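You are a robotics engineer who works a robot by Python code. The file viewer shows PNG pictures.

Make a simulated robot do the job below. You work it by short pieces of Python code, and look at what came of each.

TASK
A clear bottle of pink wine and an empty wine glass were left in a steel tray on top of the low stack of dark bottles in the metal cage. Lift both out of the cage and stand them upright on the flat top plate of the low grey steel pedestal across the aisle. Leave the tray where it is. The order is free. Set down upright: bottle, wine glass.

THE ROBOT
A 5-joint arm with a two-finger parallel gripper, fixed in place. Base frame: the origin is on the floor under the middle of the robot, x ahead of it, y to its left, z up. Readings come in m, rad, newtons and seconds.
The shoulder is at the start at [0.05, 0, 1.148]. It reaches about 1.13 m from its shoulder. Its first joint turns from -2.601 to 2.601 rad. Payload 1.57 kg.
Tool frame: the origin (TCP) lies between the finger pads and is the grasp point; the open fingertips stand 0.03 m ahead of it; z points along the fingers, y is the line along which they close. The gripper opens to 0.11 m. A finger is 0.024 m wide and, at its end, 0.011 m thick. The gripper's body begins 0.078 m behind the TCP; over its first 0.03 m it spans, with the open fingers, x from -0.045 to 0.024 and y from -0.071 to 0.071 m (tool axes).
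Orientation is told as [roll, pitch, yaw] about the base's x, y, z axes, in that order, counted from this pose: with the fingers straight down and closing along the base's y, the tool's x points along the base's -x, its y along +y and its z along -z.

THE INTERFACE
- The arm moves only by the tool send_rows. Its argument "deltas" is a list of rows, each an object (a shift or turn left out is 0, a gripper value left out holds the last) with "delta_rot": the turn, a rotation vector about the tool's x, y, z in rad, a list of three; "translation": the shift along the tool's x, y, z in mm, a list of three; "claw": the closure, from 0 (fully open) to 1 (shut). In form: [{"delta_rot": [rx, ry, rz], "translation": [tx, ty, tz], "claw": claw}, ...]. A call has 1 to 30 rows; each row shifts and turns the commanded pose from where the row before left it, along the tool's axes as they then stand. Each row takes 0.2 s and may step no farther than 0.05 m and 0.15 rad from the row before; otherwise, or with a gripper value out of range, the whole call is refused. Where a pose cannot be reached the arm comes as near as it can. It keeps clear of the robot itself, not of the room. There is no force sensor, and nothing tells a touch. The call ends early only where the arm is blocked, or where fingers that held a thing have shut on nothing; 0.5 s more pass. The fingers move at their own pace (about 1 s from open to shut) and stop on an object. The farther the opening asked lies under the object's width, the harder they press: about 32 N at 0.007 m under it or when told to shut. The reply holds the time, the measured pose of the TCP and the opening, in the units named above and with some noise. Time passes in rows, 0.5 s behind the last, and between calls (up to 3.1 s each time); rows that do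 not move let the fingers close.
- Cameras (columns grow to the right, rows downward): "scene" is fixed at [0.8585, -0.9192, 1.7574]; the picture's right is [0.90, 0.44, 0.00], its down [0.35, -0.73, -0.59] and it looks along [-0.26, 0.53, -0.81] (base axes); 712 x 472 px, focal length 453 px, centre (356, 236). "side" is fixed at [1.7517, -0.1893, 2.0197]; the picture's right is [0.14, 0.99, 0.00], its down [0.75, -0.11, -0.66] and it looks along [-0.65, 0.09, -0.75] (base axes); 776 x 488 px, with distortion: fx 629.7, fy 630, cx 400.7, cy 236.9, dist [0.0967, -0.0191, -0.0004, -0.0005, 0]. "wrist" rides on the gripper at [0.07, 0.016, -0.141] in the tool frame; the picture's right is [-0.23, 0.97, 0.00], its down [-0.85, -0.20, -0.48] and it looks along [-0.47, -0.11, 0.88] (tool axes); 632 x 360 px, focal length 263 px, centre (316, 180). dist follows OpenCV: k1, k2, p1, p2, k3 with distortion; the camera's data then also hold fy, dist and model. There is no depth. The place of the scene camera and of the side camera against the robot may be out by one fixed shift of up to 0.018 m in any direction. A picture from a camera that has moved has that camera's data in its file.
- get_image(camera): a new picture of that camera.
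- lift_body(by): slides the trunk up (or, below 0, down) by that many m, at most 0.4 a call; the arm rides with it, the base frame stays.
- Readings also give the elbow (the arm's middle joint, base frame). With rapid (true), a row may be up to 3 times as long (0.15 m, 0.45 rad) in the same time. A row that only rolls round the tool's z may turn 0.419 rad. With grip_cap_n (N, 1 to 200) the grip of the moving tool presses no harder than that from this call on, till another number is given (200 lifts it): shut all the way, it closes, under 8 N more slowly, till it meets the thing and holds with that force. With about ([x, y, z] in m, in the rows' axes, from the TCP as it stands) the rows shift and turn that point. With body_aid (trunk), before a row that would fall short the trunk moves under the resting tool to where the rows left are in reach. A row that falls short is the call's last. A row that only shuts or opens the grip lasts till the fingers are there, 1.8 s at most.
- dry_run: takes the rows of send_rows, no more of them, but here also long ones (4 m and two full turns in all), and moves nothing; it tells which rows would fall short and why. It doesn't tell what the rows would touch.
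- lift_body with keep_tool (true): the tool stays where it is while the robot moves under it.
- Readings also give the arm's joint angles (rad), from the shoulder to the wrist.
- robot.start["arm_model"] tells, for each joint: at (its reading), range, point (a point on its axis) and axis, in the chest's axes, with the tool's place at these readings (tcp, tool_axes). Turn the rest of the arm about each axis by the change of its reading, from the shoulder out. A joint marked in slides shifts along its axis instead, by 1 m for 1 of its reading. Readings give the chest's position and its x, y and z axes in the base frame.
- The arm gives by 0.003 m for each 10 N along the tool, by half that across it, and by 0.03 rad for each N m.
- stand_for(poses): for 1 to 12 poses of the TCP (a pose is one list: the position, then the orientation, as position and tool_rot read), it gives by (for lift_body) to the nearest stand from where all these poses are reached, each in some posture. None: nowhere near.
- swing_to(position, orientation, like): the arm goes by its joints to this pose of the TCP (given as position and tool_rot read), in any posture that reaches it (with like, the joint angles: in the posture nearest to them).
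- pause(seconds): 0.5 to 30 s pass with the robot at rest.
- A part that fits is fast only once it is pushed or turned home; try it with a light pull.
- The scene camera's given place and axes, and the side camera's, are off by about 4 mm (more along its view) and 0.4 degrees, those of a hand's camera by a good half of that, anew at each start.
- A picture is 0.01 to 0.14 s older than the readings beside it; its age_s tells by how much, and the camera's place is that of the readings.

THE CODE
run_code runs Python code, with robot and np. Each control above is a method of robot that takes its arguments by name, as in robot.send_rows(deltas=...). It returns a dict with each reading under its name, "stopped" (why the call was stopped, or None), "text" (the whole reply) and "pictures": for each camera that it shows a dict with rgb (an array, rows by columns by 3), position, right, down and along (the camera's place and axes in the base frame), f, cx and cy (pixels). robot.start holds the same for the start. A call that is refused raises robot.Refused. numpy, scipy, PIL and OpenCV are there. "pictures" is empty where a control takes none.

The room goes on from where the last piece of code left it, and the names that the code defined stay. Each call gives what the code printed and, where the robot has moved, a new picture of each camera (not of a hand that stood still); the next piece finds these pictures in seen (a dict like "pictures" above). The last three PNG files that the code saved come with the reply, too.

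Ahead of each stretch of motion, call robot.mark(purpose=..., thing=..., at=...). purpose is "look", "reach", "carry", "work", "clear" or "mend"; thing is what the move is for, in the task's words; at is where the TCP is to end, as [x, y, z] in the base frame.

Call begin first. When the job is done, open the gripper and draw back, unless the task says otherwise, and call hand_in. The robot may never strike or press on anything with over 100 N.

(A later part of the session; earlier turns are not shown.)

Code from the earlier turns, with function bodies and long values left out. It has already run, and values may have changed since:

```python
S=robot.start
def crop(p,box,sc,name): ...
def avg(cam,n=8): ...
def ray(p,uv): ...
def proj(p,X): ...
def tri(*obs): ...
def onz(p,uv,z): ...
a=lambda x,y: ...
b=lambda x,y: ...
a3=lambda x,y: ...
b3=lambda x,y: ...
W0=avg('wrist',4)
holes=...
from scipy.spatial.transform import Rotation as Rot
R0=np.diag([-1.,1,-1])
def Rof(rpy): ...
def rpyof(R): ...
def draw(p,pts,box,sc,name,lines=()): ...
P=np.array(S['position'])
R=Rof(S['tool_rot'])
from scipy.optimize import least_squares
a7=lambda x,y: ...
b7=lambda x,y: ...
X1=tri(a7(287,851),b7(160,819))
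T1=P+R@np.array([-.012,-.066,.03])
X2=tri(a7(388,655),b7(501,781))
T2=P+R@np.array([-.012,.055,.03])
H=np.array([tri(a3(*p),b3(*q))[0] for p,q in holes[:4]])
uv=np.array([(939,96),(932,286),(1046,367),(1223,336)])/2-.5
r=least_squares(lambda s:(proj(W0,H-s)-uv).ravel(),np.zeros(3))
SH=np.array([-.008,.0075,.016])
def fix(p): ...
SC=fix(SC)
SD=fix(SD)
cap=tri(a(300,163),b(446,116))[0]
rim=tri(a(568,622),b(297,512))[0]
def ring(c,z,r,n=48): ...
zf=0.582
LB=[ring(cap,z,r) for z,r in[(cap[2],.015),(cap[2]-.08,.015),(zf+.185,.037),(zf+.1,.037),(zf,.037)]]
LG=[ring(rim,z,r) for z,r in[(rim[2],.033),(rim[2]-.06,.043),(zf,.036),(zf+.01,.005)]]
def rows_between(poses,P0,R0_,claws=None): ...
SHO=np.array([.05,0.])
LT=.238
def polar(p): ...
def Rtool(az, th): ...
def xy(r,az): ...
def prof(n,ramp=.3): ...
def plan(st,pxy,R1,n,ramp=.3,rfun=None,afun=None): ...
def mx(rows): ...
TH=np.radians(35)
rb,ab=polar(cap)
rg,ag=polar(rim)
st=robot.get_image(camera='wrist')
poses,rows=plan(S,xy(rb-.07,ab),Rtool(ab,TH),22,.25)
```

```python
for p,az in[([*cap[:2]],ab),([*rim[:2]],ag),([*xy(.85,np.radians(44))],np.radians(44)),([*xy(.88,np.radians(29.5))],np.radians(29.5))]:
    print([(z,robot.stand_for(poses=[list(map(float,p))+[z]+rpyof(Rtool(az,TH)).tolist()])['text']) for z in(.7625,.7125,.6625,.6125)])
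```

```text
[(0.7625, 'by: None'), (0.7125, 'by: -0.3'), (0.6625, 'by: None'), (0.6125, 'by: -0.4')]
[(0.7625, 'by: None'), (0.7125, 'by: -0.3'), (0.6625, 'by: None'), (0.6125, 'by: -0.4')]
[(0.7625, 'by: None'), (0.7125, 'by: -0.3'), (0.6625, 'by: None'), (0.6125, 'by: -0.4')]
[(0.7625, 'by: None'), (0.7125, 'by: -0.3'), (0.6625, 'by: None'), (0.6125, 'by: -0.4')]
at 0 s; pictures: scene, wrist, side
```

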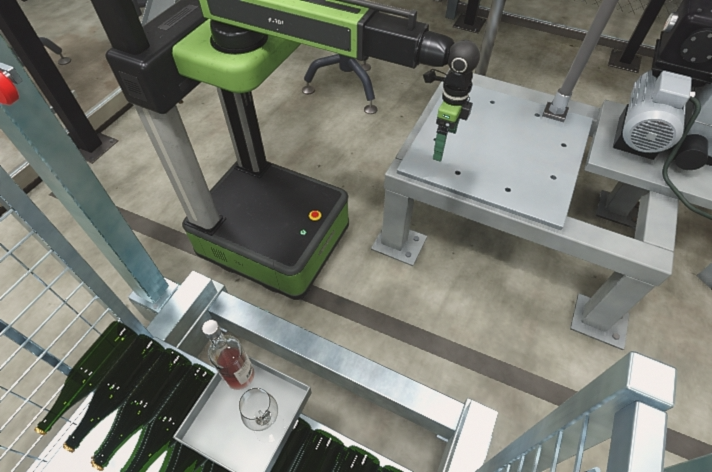

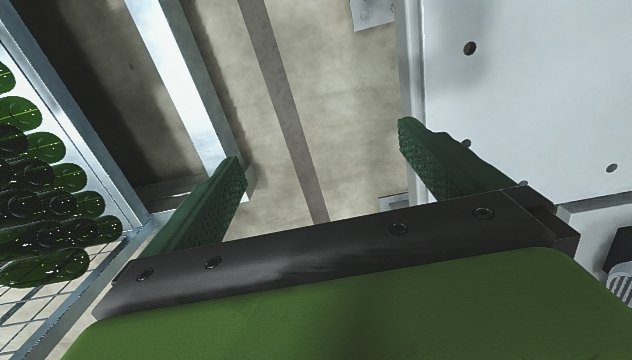

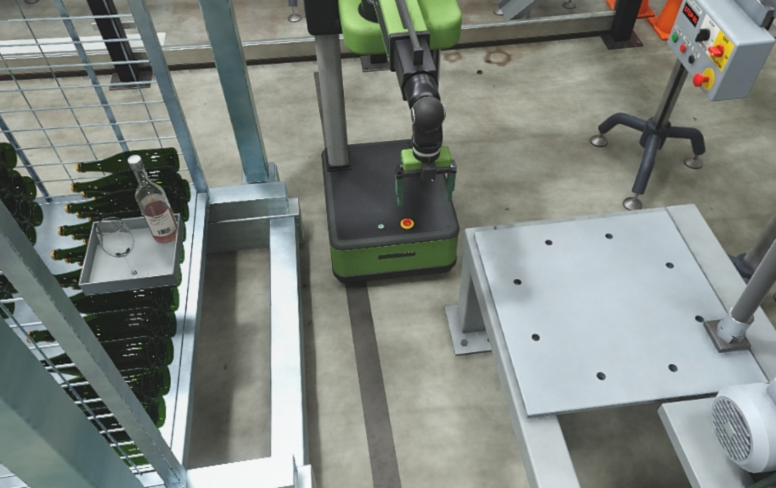

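```python
def show(r): print(r['text'])
robot.mark(purpose='reach',thing='bottle',at=[float(cap[0]),float(cap[1]),.732])
st=robot.send_rows(deltas=rows);show(st)
print(poses[-1][0],rpyof(poses[-1][1]))
W1=robot.get_image(camera='wrist')['pictures']['wrist']
def models():
    LB=[ring(cap,z,r) for z,r in[(cap[2],.015),(cap[2]-.08,.015),(zf+.178,.036),(zf+.1,.036),(zf,.034)]]
    LG=[ring(rim,z,r) for z,r in[(rim[2],.031),(rim[2]-.064,.040),(zf,.035),(zf+.01,.005)]]
    return LB,LG
LB,LG=models()
draw(W1,[],(0,0,632,360),2,'a.png',LB+LG)
```

```text
clock: 5.2
position: [0.392, -0.6415, 1.0158]
tool_rot: [0.005, -0.956, -1.083]
gripper_width: 0.11
joint angles: [1.087, 0.0, 0.0, 0.017, 0.019, -0.618, -0.016]
elbow: [0.256, -0.3866, 1.1509]
joints allow a turn about the tool's z of: [2.967, -2.967]
trunk travel left (down, up): [-0.643, 0.327]
chest position: [-0.0004, 0.0054, 1.1507]
chest axes: [[1.0, 0.0, 0.0002], [0.0, 1.0, -0.0049], [-0.0002, 0.0049, 1.0]]
[ 0.39271007 -0.64136132  1.01248821] [ 2.22044605e-16 -9.59931089e-01 -1.08004946e+00]
at 5 s; pictures: scene, wrist, side, a.png
```

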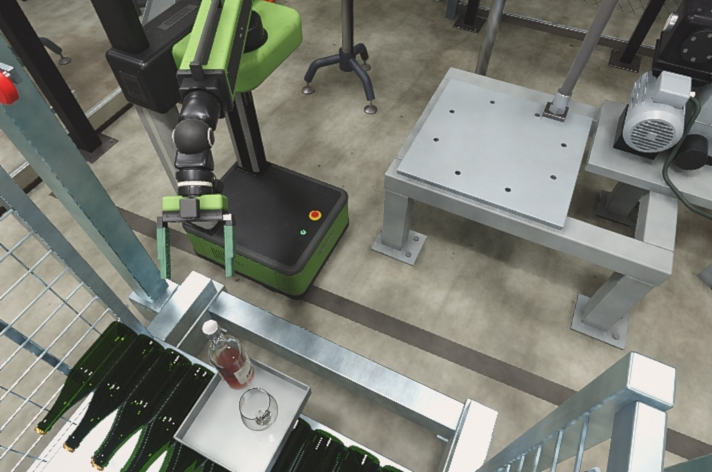

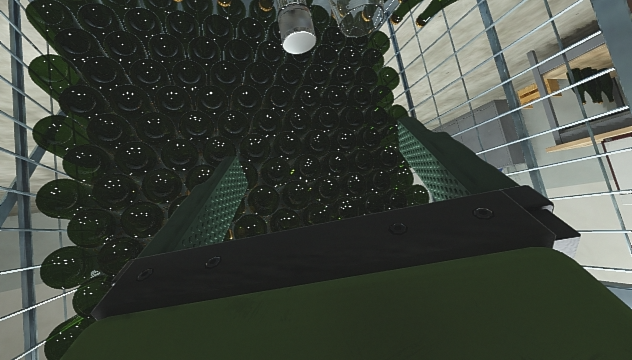

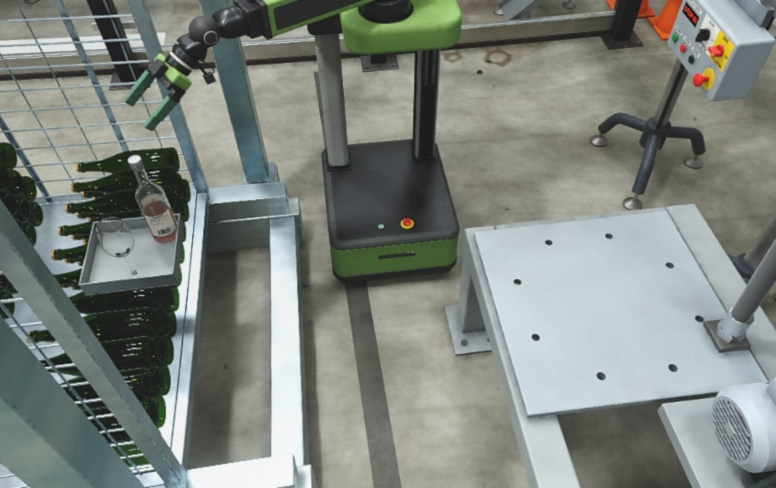

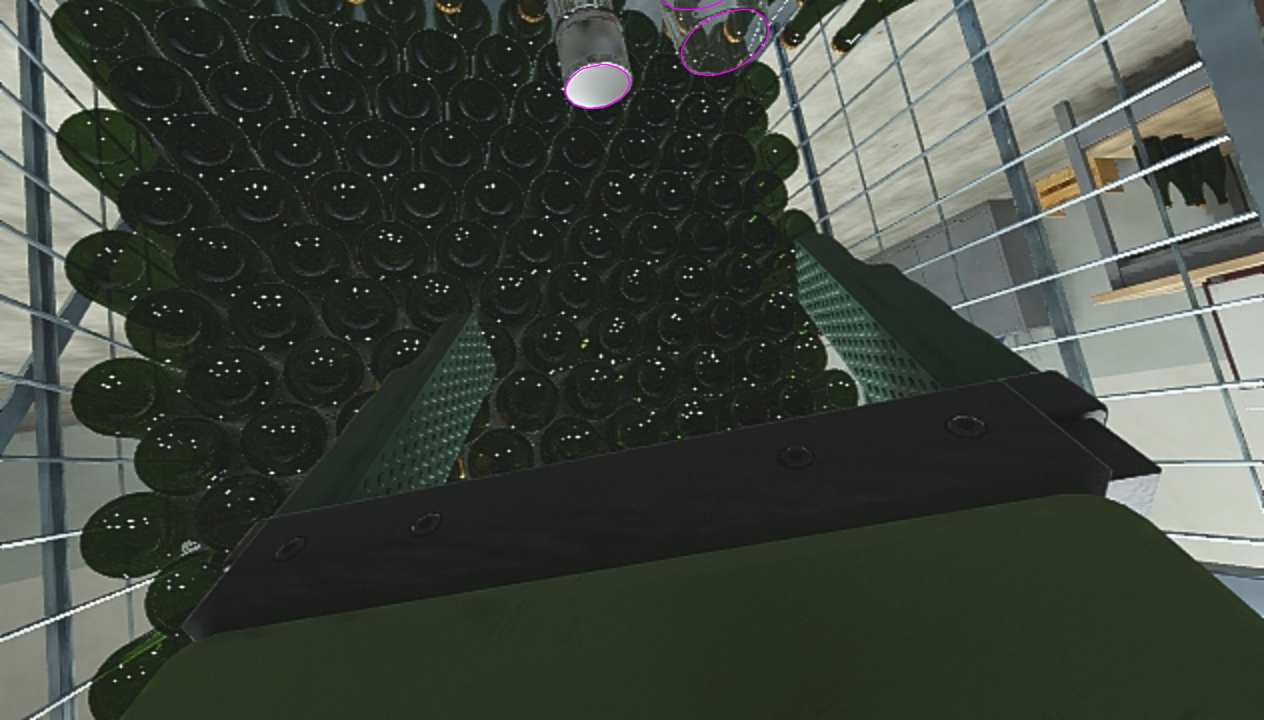

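```python
st=robot.lift_body(by=.733-st['position'][2]);show(st)
W2=avg('wrist',4)
draw(W2,[],(0,0,632,360),2,'a.png',LB+LG)
```

```text
clock: 8.9
position: [0.3923, -0.6406, 0.7331]
tool_rot: [0.004, -0.96, -1.08]
gripper_width: 0.11
joint angles: [1.086, 0.0, 0.0, 0.016, 0.014, -0.614, -0.012]
elbow: [0.2518, -0.3849, 0.8668]
trunk travel left (down, up): [-0.361, 0.609]
chest position: [0.0008, 0.0041, 0.8678]
chest axes: [[1.0, 0.0, 0.0002], [0.0, 1.0, -0.0049], [-0.0002, 0.0049, 1.0]]
at 9 s; pictures: scene, wrist, side, a.png
```

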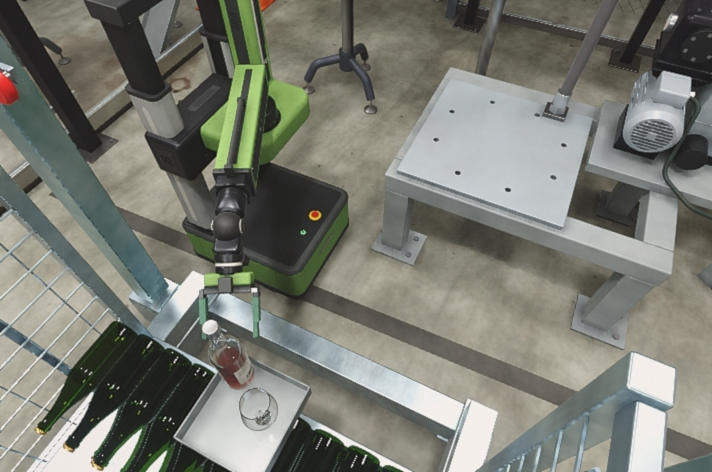

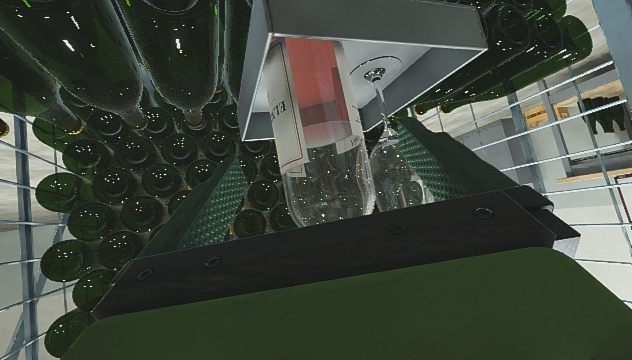

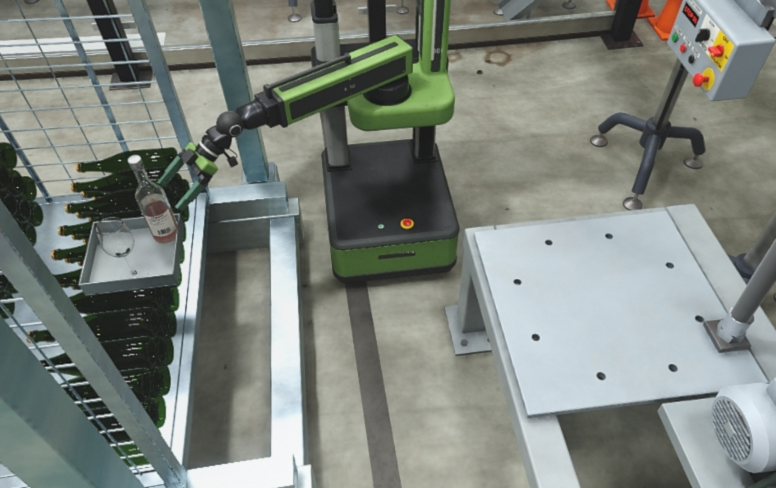

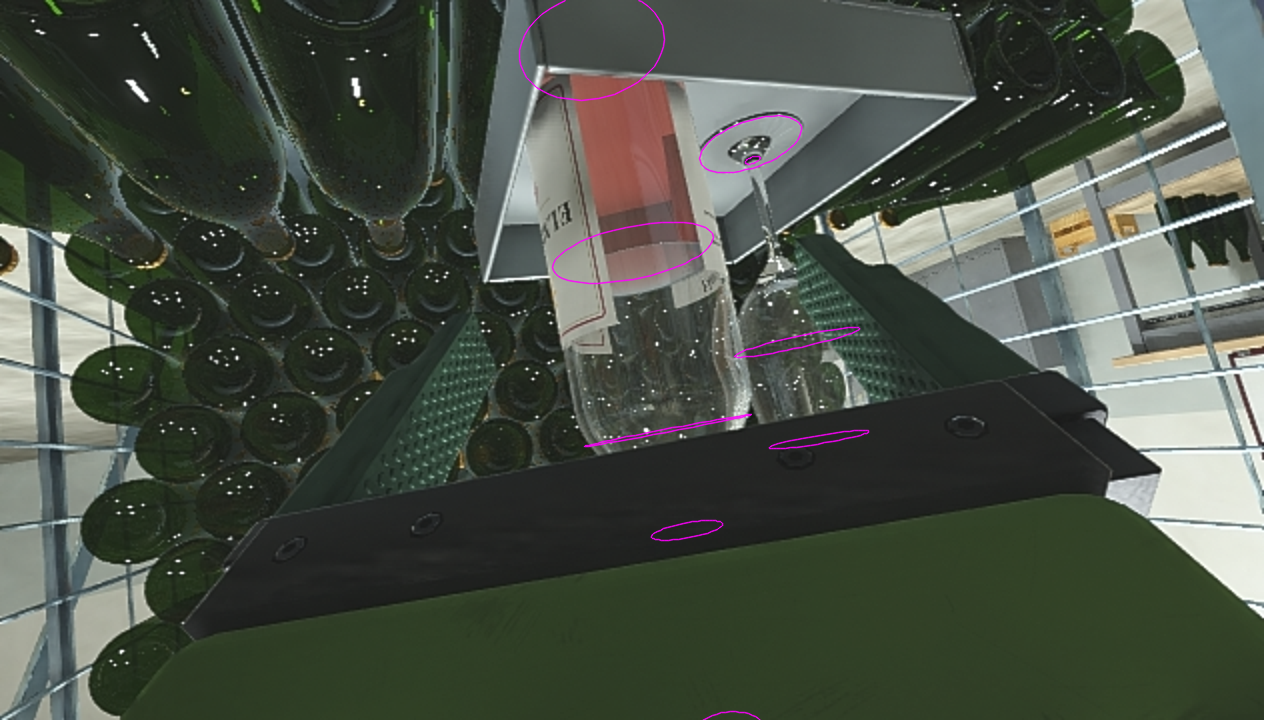

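```python
w2=lambda x,y:(W2,(x/2-.5,y/2-.5))
def edge(obs,c):
    o,d=ray(*obs);dh=d[:2]/np.linalg.norm(d[:2]);v=np.array(c[:2])-o[:2];t=v@dh
    return round(float(dh[0]*v[1]-dh[1]*v[0]),4),round(float(o[2]+d[2]/np.linalg.norm(d[:2])*t),4)
for p in[(531,150),(548,272),(563,345),(574,400),(586,440),(688,95),(718,230),(733,300),(750,385),(749,415)]: print(p,edge(w2(*p),cap))
print('cap',tri((W1,(299-.5,43-.5)),a(300,163),b(446,116)))
crop(W2,(240,20,450,240),5,'a.png')
```

```text
(531, 150) (0.036, 0.626)
(548, 272) (0.038, 0.6834)
(563, 345) (0.0371, 0.7162)
(574, 400) (0.0366, 0.7403)
(586, 440) (0.0346, 0.7577)
(688, 95) (-0.0386, 0.6167)
(718, 230) (-0.0388, 0.6804)
(733, 300) (-0.0386, 0.7117)
(750, 385) (-0.038, 0.7482)
(749, 415) (-0.035, 0.7603)
cap (array([ 0.4259, -0.703 ,  0.8819]), [0.0004, 0.0004, 0.0003])
at 9 s; pictures: a.png
```

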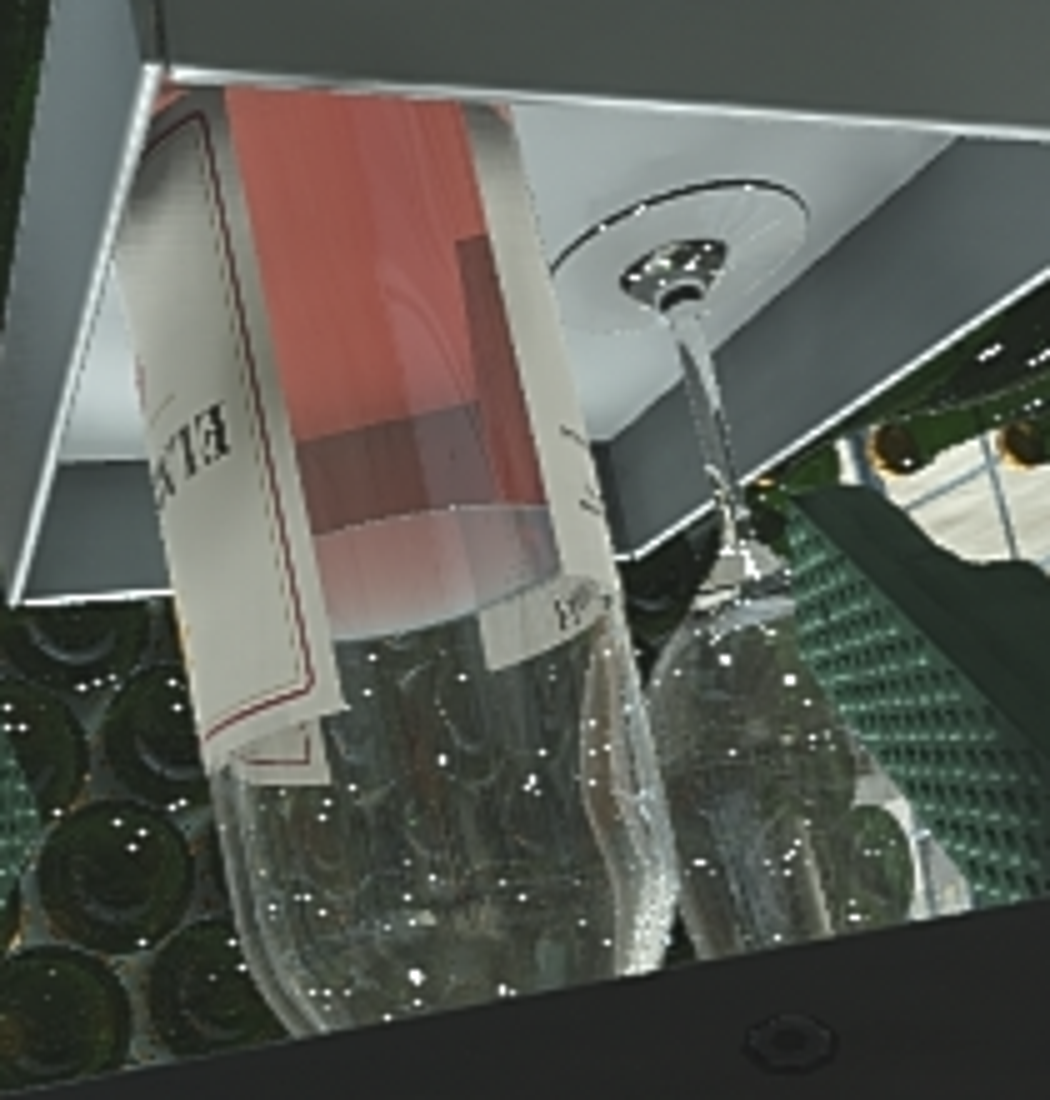

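```python
cb=np.array([.4263,-.7027])
poses,rows=plan(st,cb,Rtool(polar(cb)[1],TH),6,.4)
rows.append({'claw':1.0})
print(robot.dry_run(deltas=rows)['text'])
st=robot.send_rows(deltas=rows);show(st);GB=st
W3=avg('wrist',4)
draw(W3,[],(0,0,632,360),2,'a.png',LB+LG)
```

```text
every row is in reach
clock: 11.7
position: [0.4264, -0.7027, 0.7329]
tool_rot: [0.004, -0.959, -1.088]
gripper_width: 0.0737
joint angles: [1.082, 0.0, 0.0, 0.086, 0.002, -0.616, 0.003]
elbow: [0.2885, -0.4486, 0.8654]
joints allow a turn about the tool's z of: [2.967, -2.967]
trunk travel left (down, up): [-0.361, 0.609]
chest position: [0.0008, 0.0042, 0.8677]
chest axes: [[1.0, 0.0, 0.0003], [0.0, 1.0, -0.0049], [-0.0003, 0.0049, 1.0]]
at 12 s; pictures: scene, wrist, side, a.png
```

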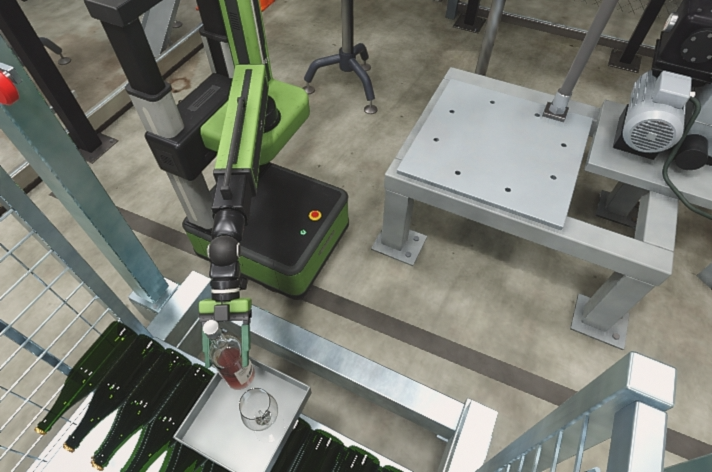

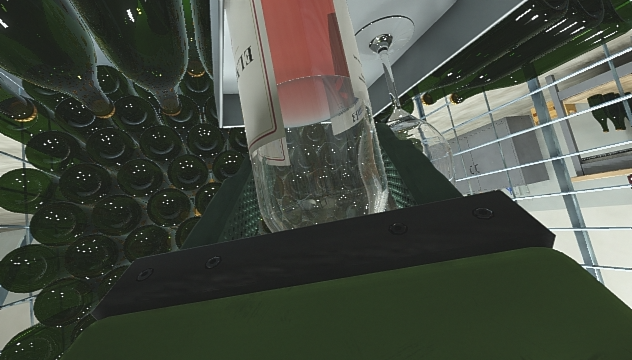

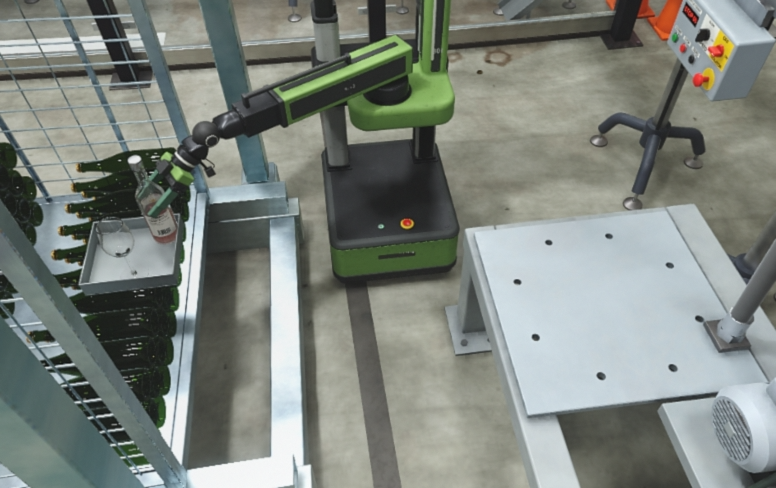

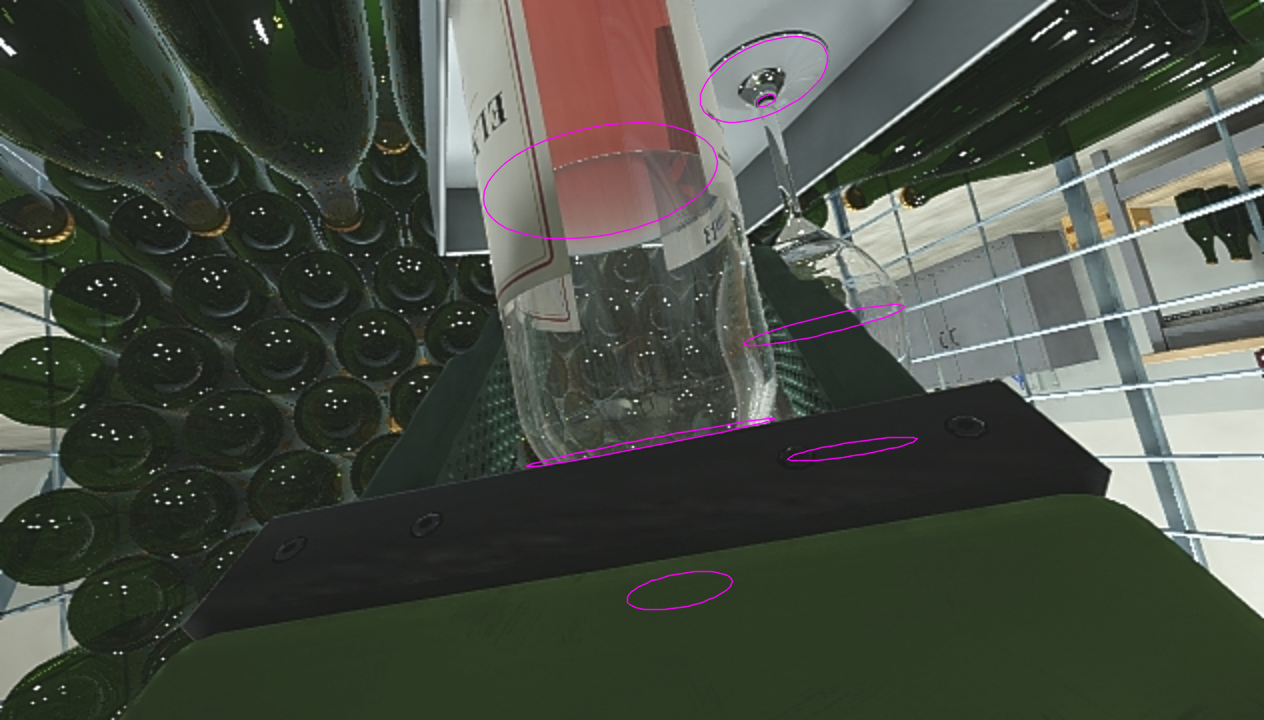

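```python
AZB=np.radians(43);PB=xy(.84,AZB)
robot.mark(purpose='carry',thing='bottle',at=[float(PB[0]),float(PB[1]),.661])
st=robot.lift_body(by=.10);show(st)
W4=avg('wrist',4);SC2=fix(avg('scene',4));SD2=fix(avg('side',4))
draw(W4,[],(0,0,632,360),2,'a.png',LG)
dz=np.array(st['position'])-np.array(GB['position'])
draw(SD2,[],(60,90,220,300),5,'b.png',[L+dz for L in LB])
draw(SC2,[],(160,270,330,472),5,'c.png',[L+dz for L in LB])
```

```text
clock: 13.3
position: [0.4266, -0.7019, 0.8337]
tool_rot: [0.003, -0.96, -1.087]
gripper_width: 0.0737
joint angles: [1.08, 0.0, 0.0, 0.086, 0.0, -0.614, 0.005]
elbow: [0.2895, -0.4467, 0.9669]
trunk travel left (down, up): [-0.461, 0.509]
chest position: [-0.0003, 0.004, 0.9683]
chest axes: [[1.0, 0.0, -0.0002], [0.0, 1.0, -0.0043], [0.0002, 0.0043, 1.0]]
at 13 s; pictures: scene, wrist, side, a.png, b.png, c.png
```

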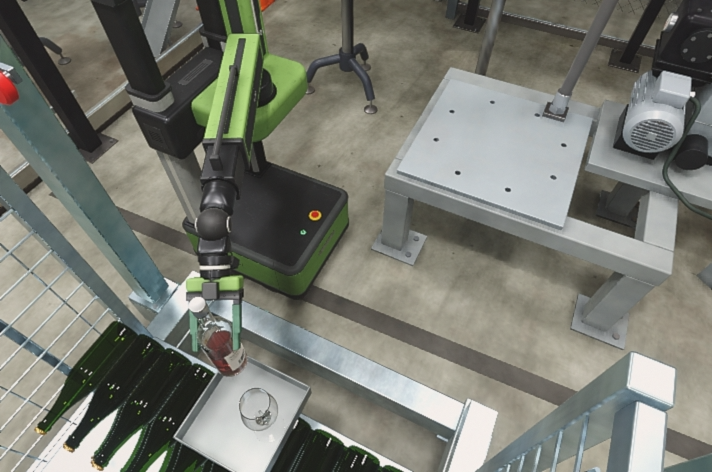

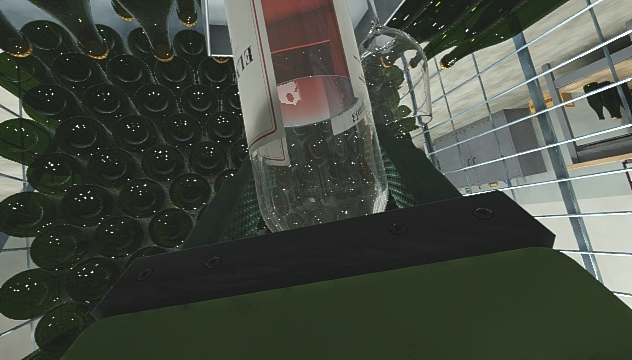

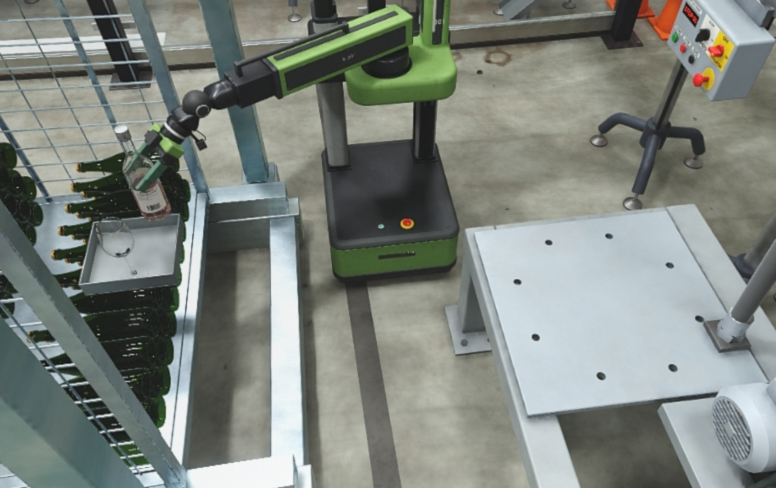

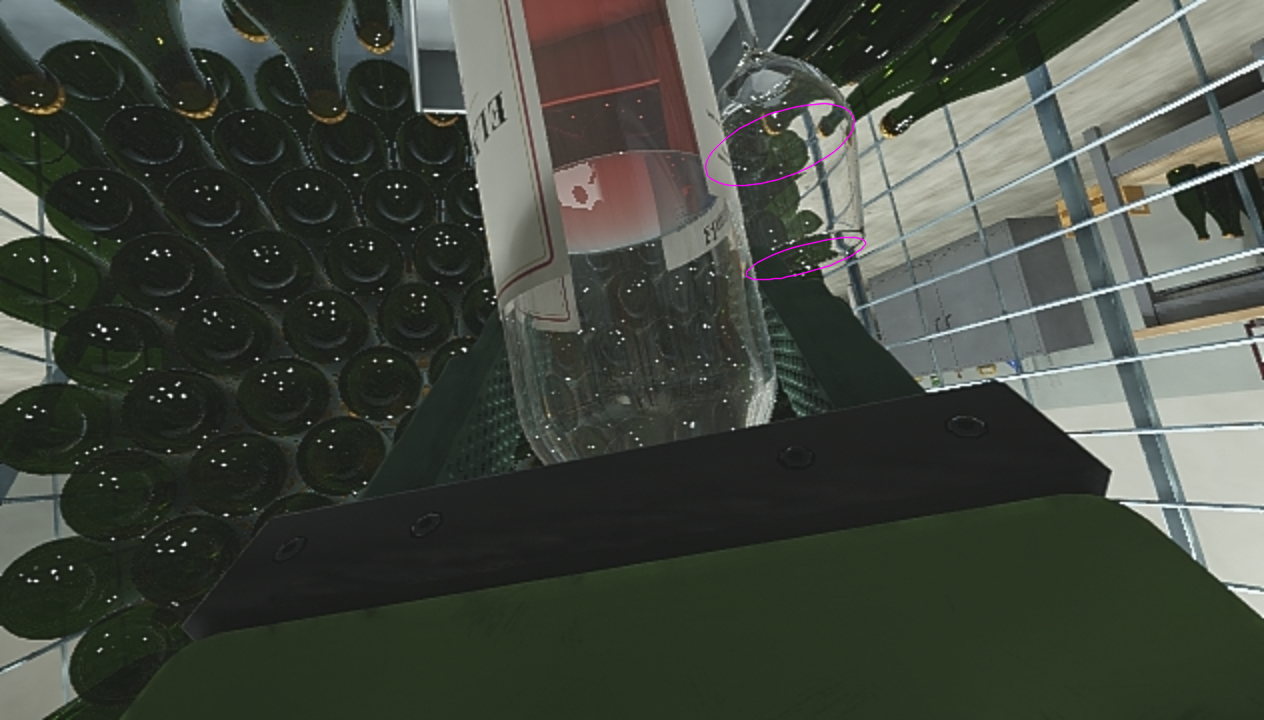

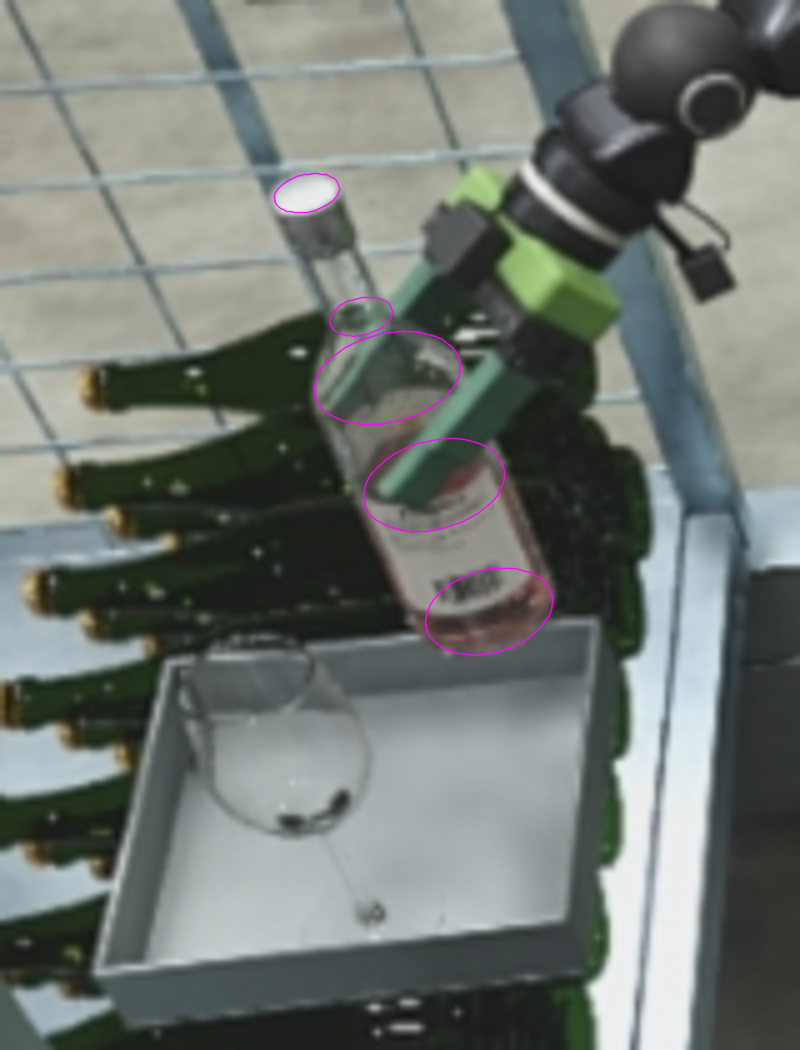

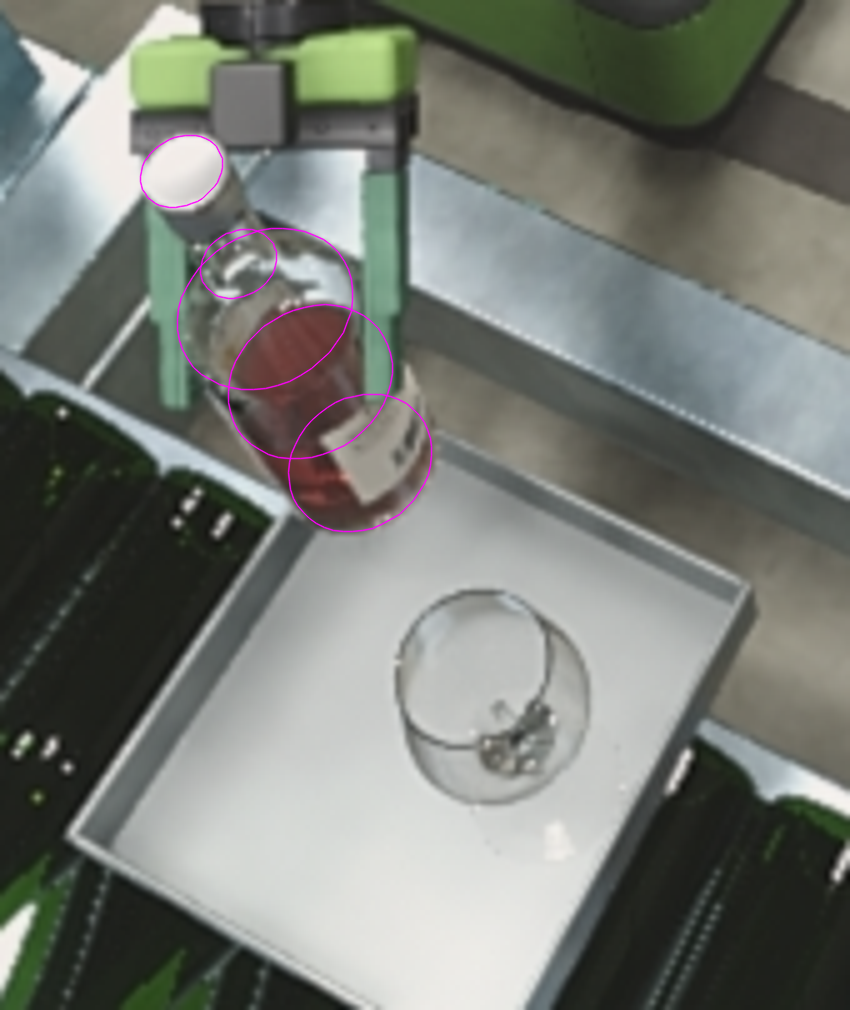

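```python
def sweep(st,pxy,R1,n=30,rmin=.722,vmax=.0492,ramp=None):
    """level, shortest TCP path round the inner reach limit; the hand keeps pointing outward"""
    P=np.array(st['position']);R=Rof(st['tool_rot'])
    r0,a0=polar(P);r1,a1=polar(pxy);sg=np.sign(a1-a0)
    rm=min(rmin,r0,r1)
    t0=a0+sg*np.arccos(rm/r0);t1=a1-sg*np.arccos(rm/r1)
    pts=[P[:2]]+([xy(rm,t) for t in np.linspace(t0,t1,60)] if sg*(t1-t0)>0 else [])+[np.array(pxy[:2])]
    pts=np.array(pts);L=np.r_[0,np.cumsum(np.linalg.norm(np.diff(pts,axis=0),axis=1))]
    if ramp is None:
        for ramp in np.arange(.4,.05,-.005):
            if np.diff(np.r_[0,prof(n,ramp)]).max()*L[-1]<vmax: break
    Z=lambda a:Rot.from_euler('z',a).as_matrix()
    L0=Z(-a0)@R;L1=Z(-a1)@R1;dv=Rot.from_matrix(L0.T@L1).as_rotvec();wz=P[2]-LT*R[2,2]
    poses=[]
    for s in prof(n,ramp):
        q=np.array([np.interp(s*L[-1],L,pts[:,k]) for k in(0,1)])
        Rq=Z(polar(q)[1])@L0@Rot.from_rotvec(dv*s).as_matrix()
        poses.append((np.r_[q,wz+LT*Rq[2,2]],Rq))
    print('len',L[-1],'ramp',ramp)
    return poses,rows_between(poses,P,R)
AZB=np.radians(38);PB=xy(.80,AZB)
RB=Rof([.003,-.9595,AZB])
poses,rows=sweep(st,PB,RB)
print([round(np.linalg.norm(r['translation'])) for r in rows],mx(rows))
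print('gap to glass',min(np.linalg.norm(p[:2]-rim[:2]) for p,_ in poses))
d=robot.dry_run(deltas=rows)['text'];print(d)
if d.startswith('every') and mx(rows)[0]<50:
    robot.mark(purpose='carry',thing='bottle',at=[float(PB[0]),float(PB[1]),.661])
    st=robot.send_rows(deltas=rows);show(st)
    W5=avg('wrist',4);SC3=fix(avg('scene',4));SD3=fix(avg('side',4))
    HH=np.array([tri(a3(*p),b3(*q))[0] for p,q in holes])
    draw(W5,HH,(0,0,632,360),2,'a.png')
    dz=np.array(st['position'])-np.array(GB['position'])
    draw(SD3,HH,(480,130,720,350),4,'b.png',[L+dz for L in LB])
    draw(SC3,HH,(400,0,600,200),5,'c.png',[L+dz for L in LB])
```

```text
len 1.3020874112698713 ramp 0.12999999999999978
[4, 21, 38, 48, 49, 49, 49, 49, 49, 49, 49, 49, 49, 49, 49, 49, 49, 49, 49, 49, 49, 49, 49, 49, 49, 49, 48, 38, 21, 4] (np.float64(49.041850101570034), np.float64(0.06825176013472142))
gap to glass 0.15276741944177333
every row is in reach
clock: 20.5
position: [0.6775, 0.4914, 0.8286]
tool_rot: [0.007, -0.952, 0.663]
gripper_width: 0.0737
joint angles: [-0.658, 0.0, 0.0, 0.08, 0.019, -0.614, -0.016]
elbow: [0.4453, 0.306, 0.9669]
joints allow a turn about the tool's z of: [2.967, -2.967]
trunk travel left (down, up): [-0.461, 0.509]
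chest position: [0.0012, 0.0052, 0.9684]
chest axes: [[1.0, 0.0, -0.0005], [0.0, 1.0, -0.0053], [0.0005, 0.0053, 1.0]]
at 21 s; pictures: scene, wrist, side, a.png, b.png, c.png
```

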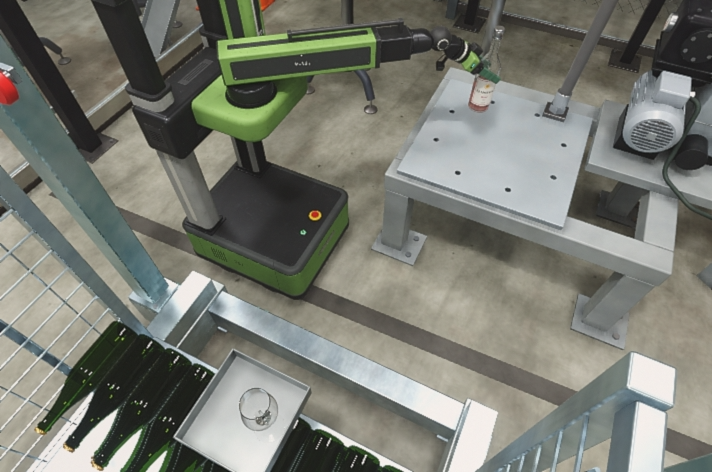

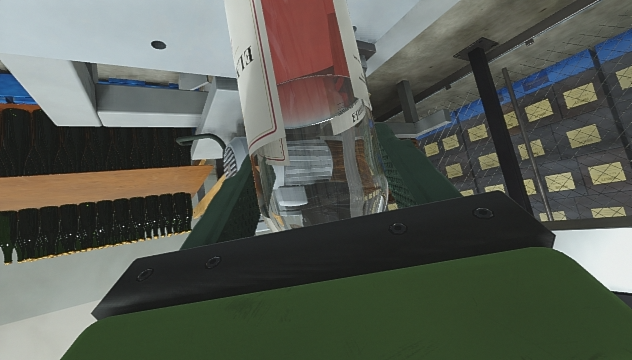

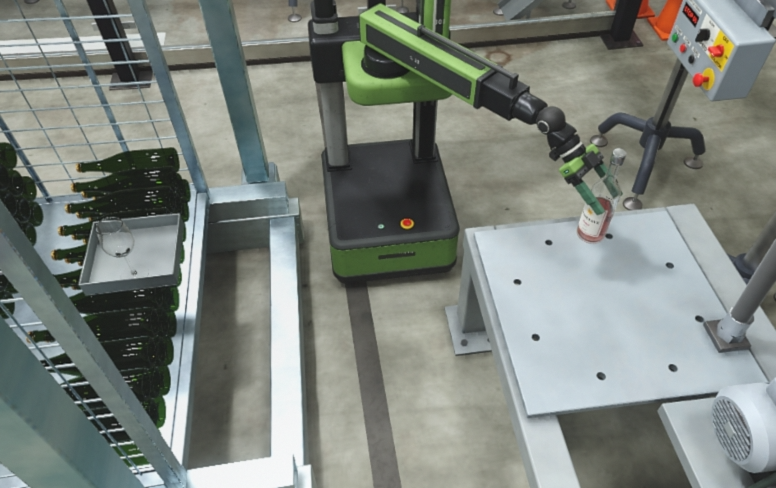

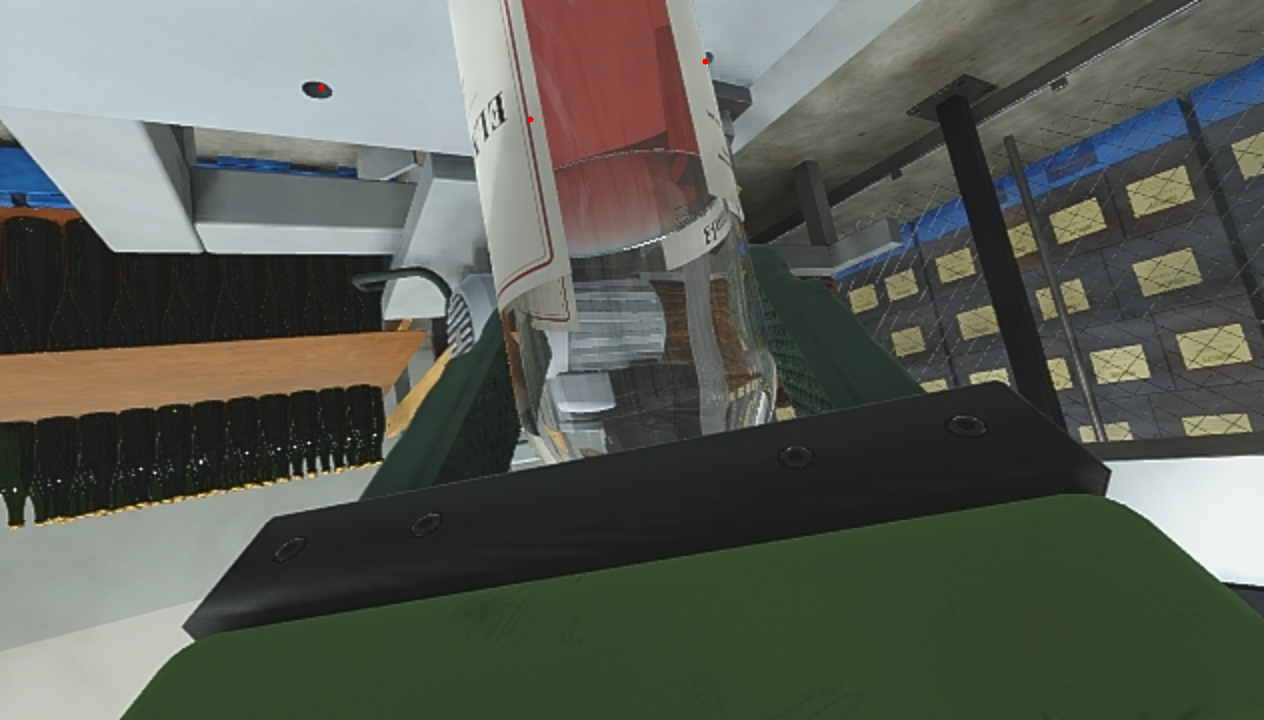

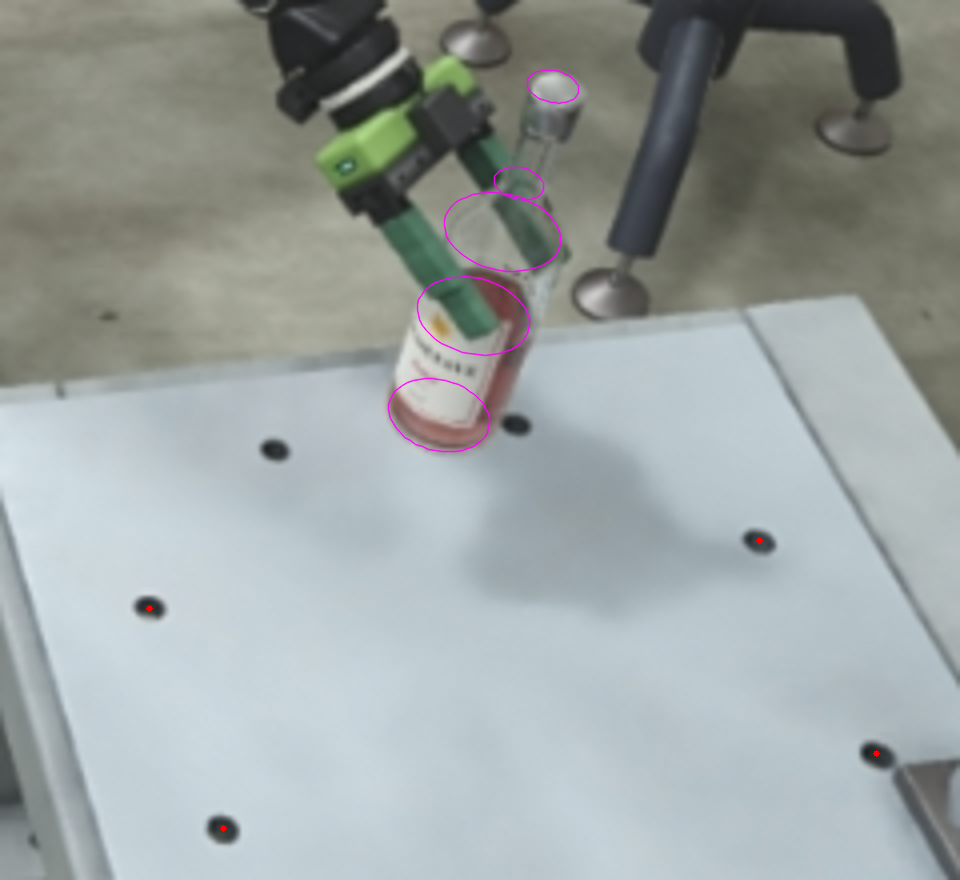

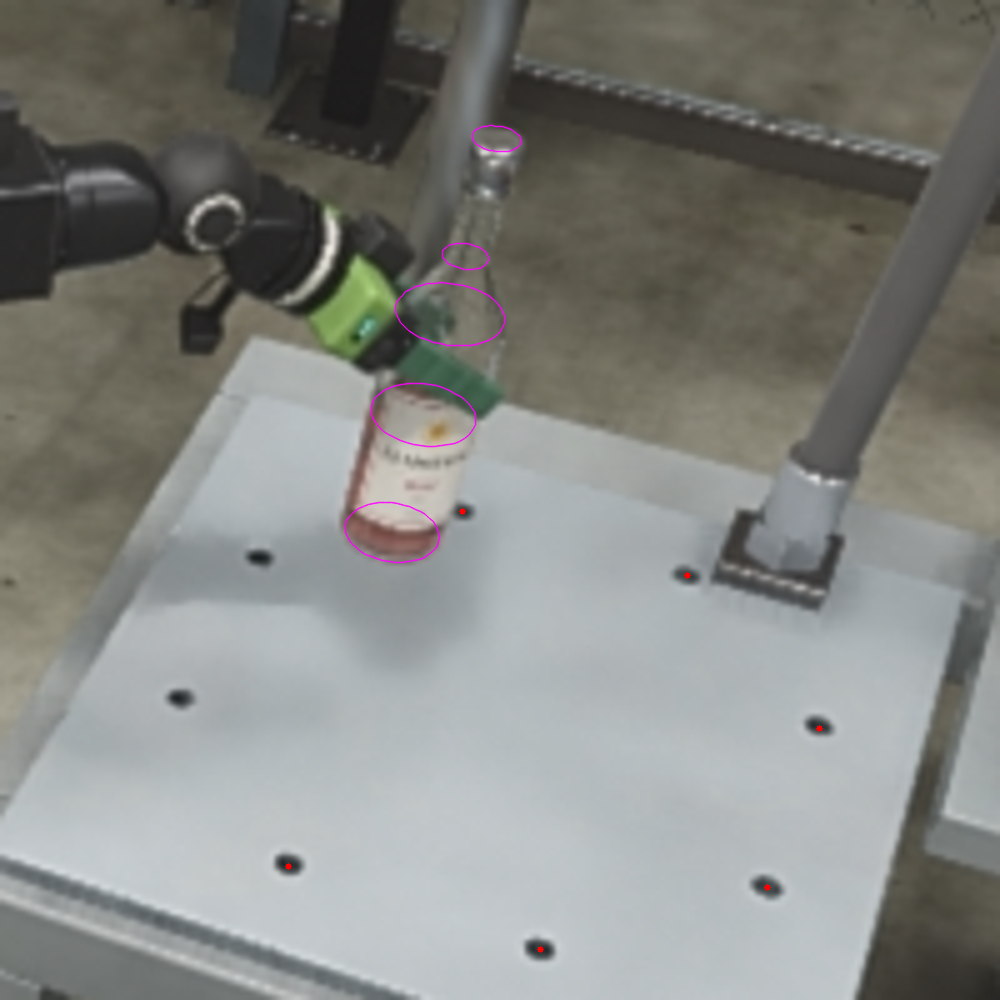

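```python
def blob(p,uv,r=6):
    x,y=int(round(uv[0])),int(round(uv[1]));g=p['rgb'][y-r:y+r+1,x-r:x+r+1].astype(float).mean(2)
    w=np.clip(np.percentile(g,75)-g-15,0,70);yy,xx=np.mgrid[y-r:y+r+1,x-r:x+r+1];return (float((w*xx).sum()/w.sum()),float((w*yy).sum()/w.sum()))
allH=list(HH)+[onz(SD,b3(356,187)[1],.508),onz(SD,b3(537,168)[1],.508)]
Hs=[]
for h in allH:
    t=tri((SC2,blob(SC2,proj(SC2,h)[0],4)),(SD2,blob(SD2,proj(SD2,h)[0],5)));print(t);Hs.append(t[0])
Hs=np.array(Hs)
print('cap now',tri((SD3,(480+556/4-.5,130+88/4-.5)),(SC3,(400+497/5-.5,141/5-.5))))
u5=blob(W5,(158,44.5),10);print('W5 hole',onz(W5,u5,.508),onz(W5,u5,.504),Hs[2])
print('W0+W5',tri((W5,u5),(W0,(522.5,183))))
u0=blob(W0,(469,47.5),10);print('W0 hole',onz(W0,u0,.508),onz(W0,u0,.504),Hs[0])
crop(W3,(340,5,430,75),12,'a.png');crop(W2,(340,45,410,100),14,'b.png')
```

```text
(array([0.6915, 0.3061, 0.5087]), [0.0003, 0.0003])
(array([0.8826, 0.3055, 0.5072]), [0.0005, 0.0005])
(array([1.0188, 0.4402, 0.5066]), [0.0008, 0.0008])
(array([1.02  , 0.6327, 0.5067]), [0.0008, 0.0008])
(array([0.8875, 0.767 , 0.5111]), [0.0006, 0.0006])
(array([0.6932, 0.7698, 0.5072]), [0.0003, 0.0003])
(array([0.5566, 0.4422, 0.5089]), [0.0001, 0.0001])
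(array([0.5574, 0.6344, 0.5084]), [0.0004, 0.0004])
cap now (array([0.6772, 0.4935, 0.9753]), [0.0005, 0.0005])
W5 hole [1.023 0.437 0.508] [1.0286 0.4373 0.504 ] [1.0188 0.4402 0.5066]
W0+W5 (array([1.0141, 0.436 , 0.5134]), [0.0009, 0.0009])
W0 hole [0.6932 0.3046 0.508 ] [0.6938 0.3066 0.504 ] [0.6915 0.3061 0.5087]
at 21 s; pictures: a.png, b.png
```

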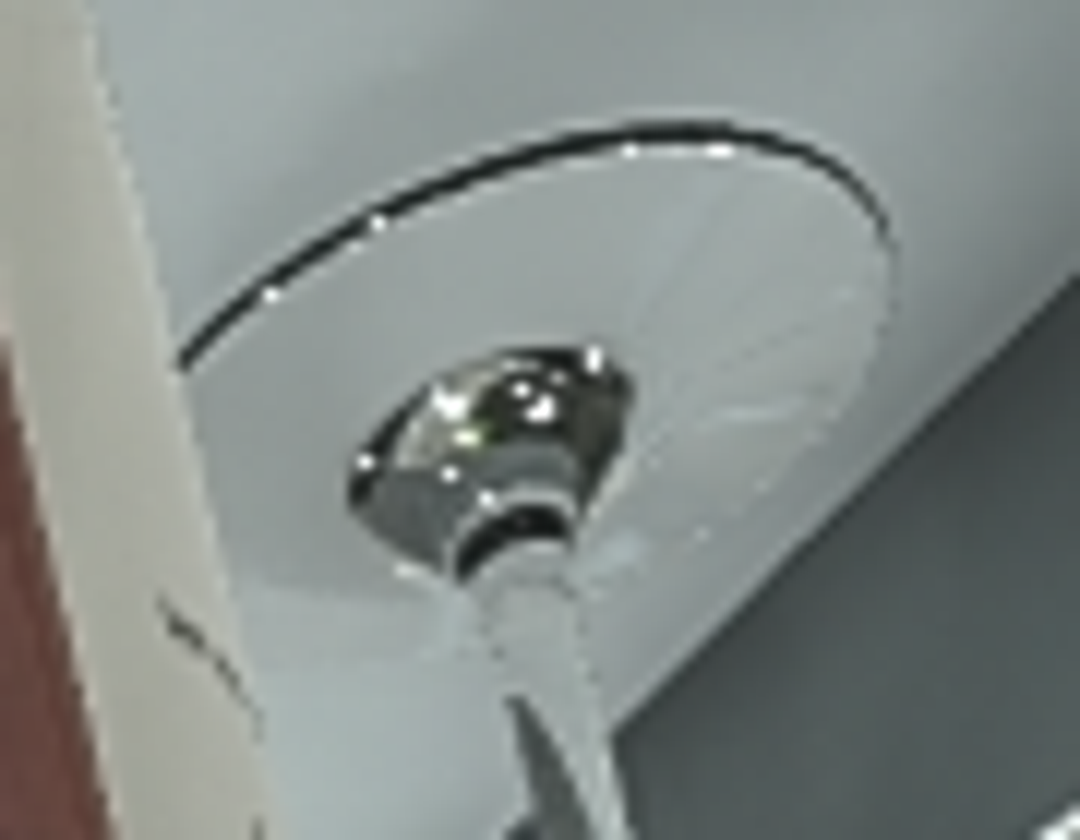

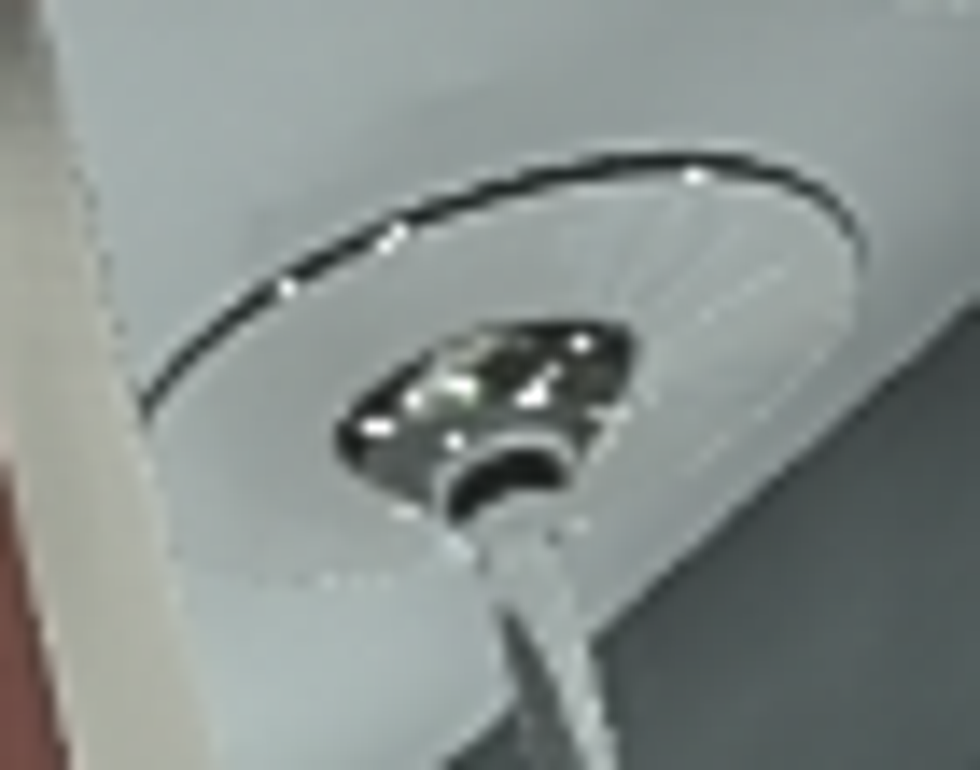

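```python
o3=[(W3,(340+x/12-.5,5+y/12-.5)) for x,y in[(185,358),(320,250),(480,170),(680,130),(820,160),(885,230),(890,310),(830,420),(702,534),(440,652)]]
o2=[(W2,(340+x/14-.5,45+y/14-.5)) for x,y in[(148,405),(240,318),(480,196),(680,158),(810,190),(862,260),(835,345),(580,527),(332,581),(200,565)]]
for ob in(o3,o2):
    f=lambda v:[np.linalg.norm((lambda o,d:o+d*(v[0]-o[2])/d[2])(*ray(*q))[:2]-(rim[:2]+v[2]*np.array([-np.sin(ag),np.cos(ag)])))-v[1] for q in ob]
    r=least_squares(f,[.58,.036,0]);print(r.x,np.abs(r.fun).max())
f=lambda v:[np.linalg.norm((lambda o,d:o+d*(v[0]-o[2])/d[2])(*ray(*q))[:2]-v[2:4])-v[1] for q in o2+o3]
r=least_squares(f,[.58,.036,*rim[:2]]);print(r.x,np.abs(r.fun).max())
```

```text
[ 5.80867532e-01  3.63788804e-02 -1.47773344e-04] 0.0002810451326445487
[5.81846421e-01 3.67644183e-02 3.50382527e-04] 0.0010444270764065691
[ 0.58523634  0.03571709  0.55687227 -0.77099033] 0.0016068943094171076
at 21 s; pictures: none, as the robot has not moved
```

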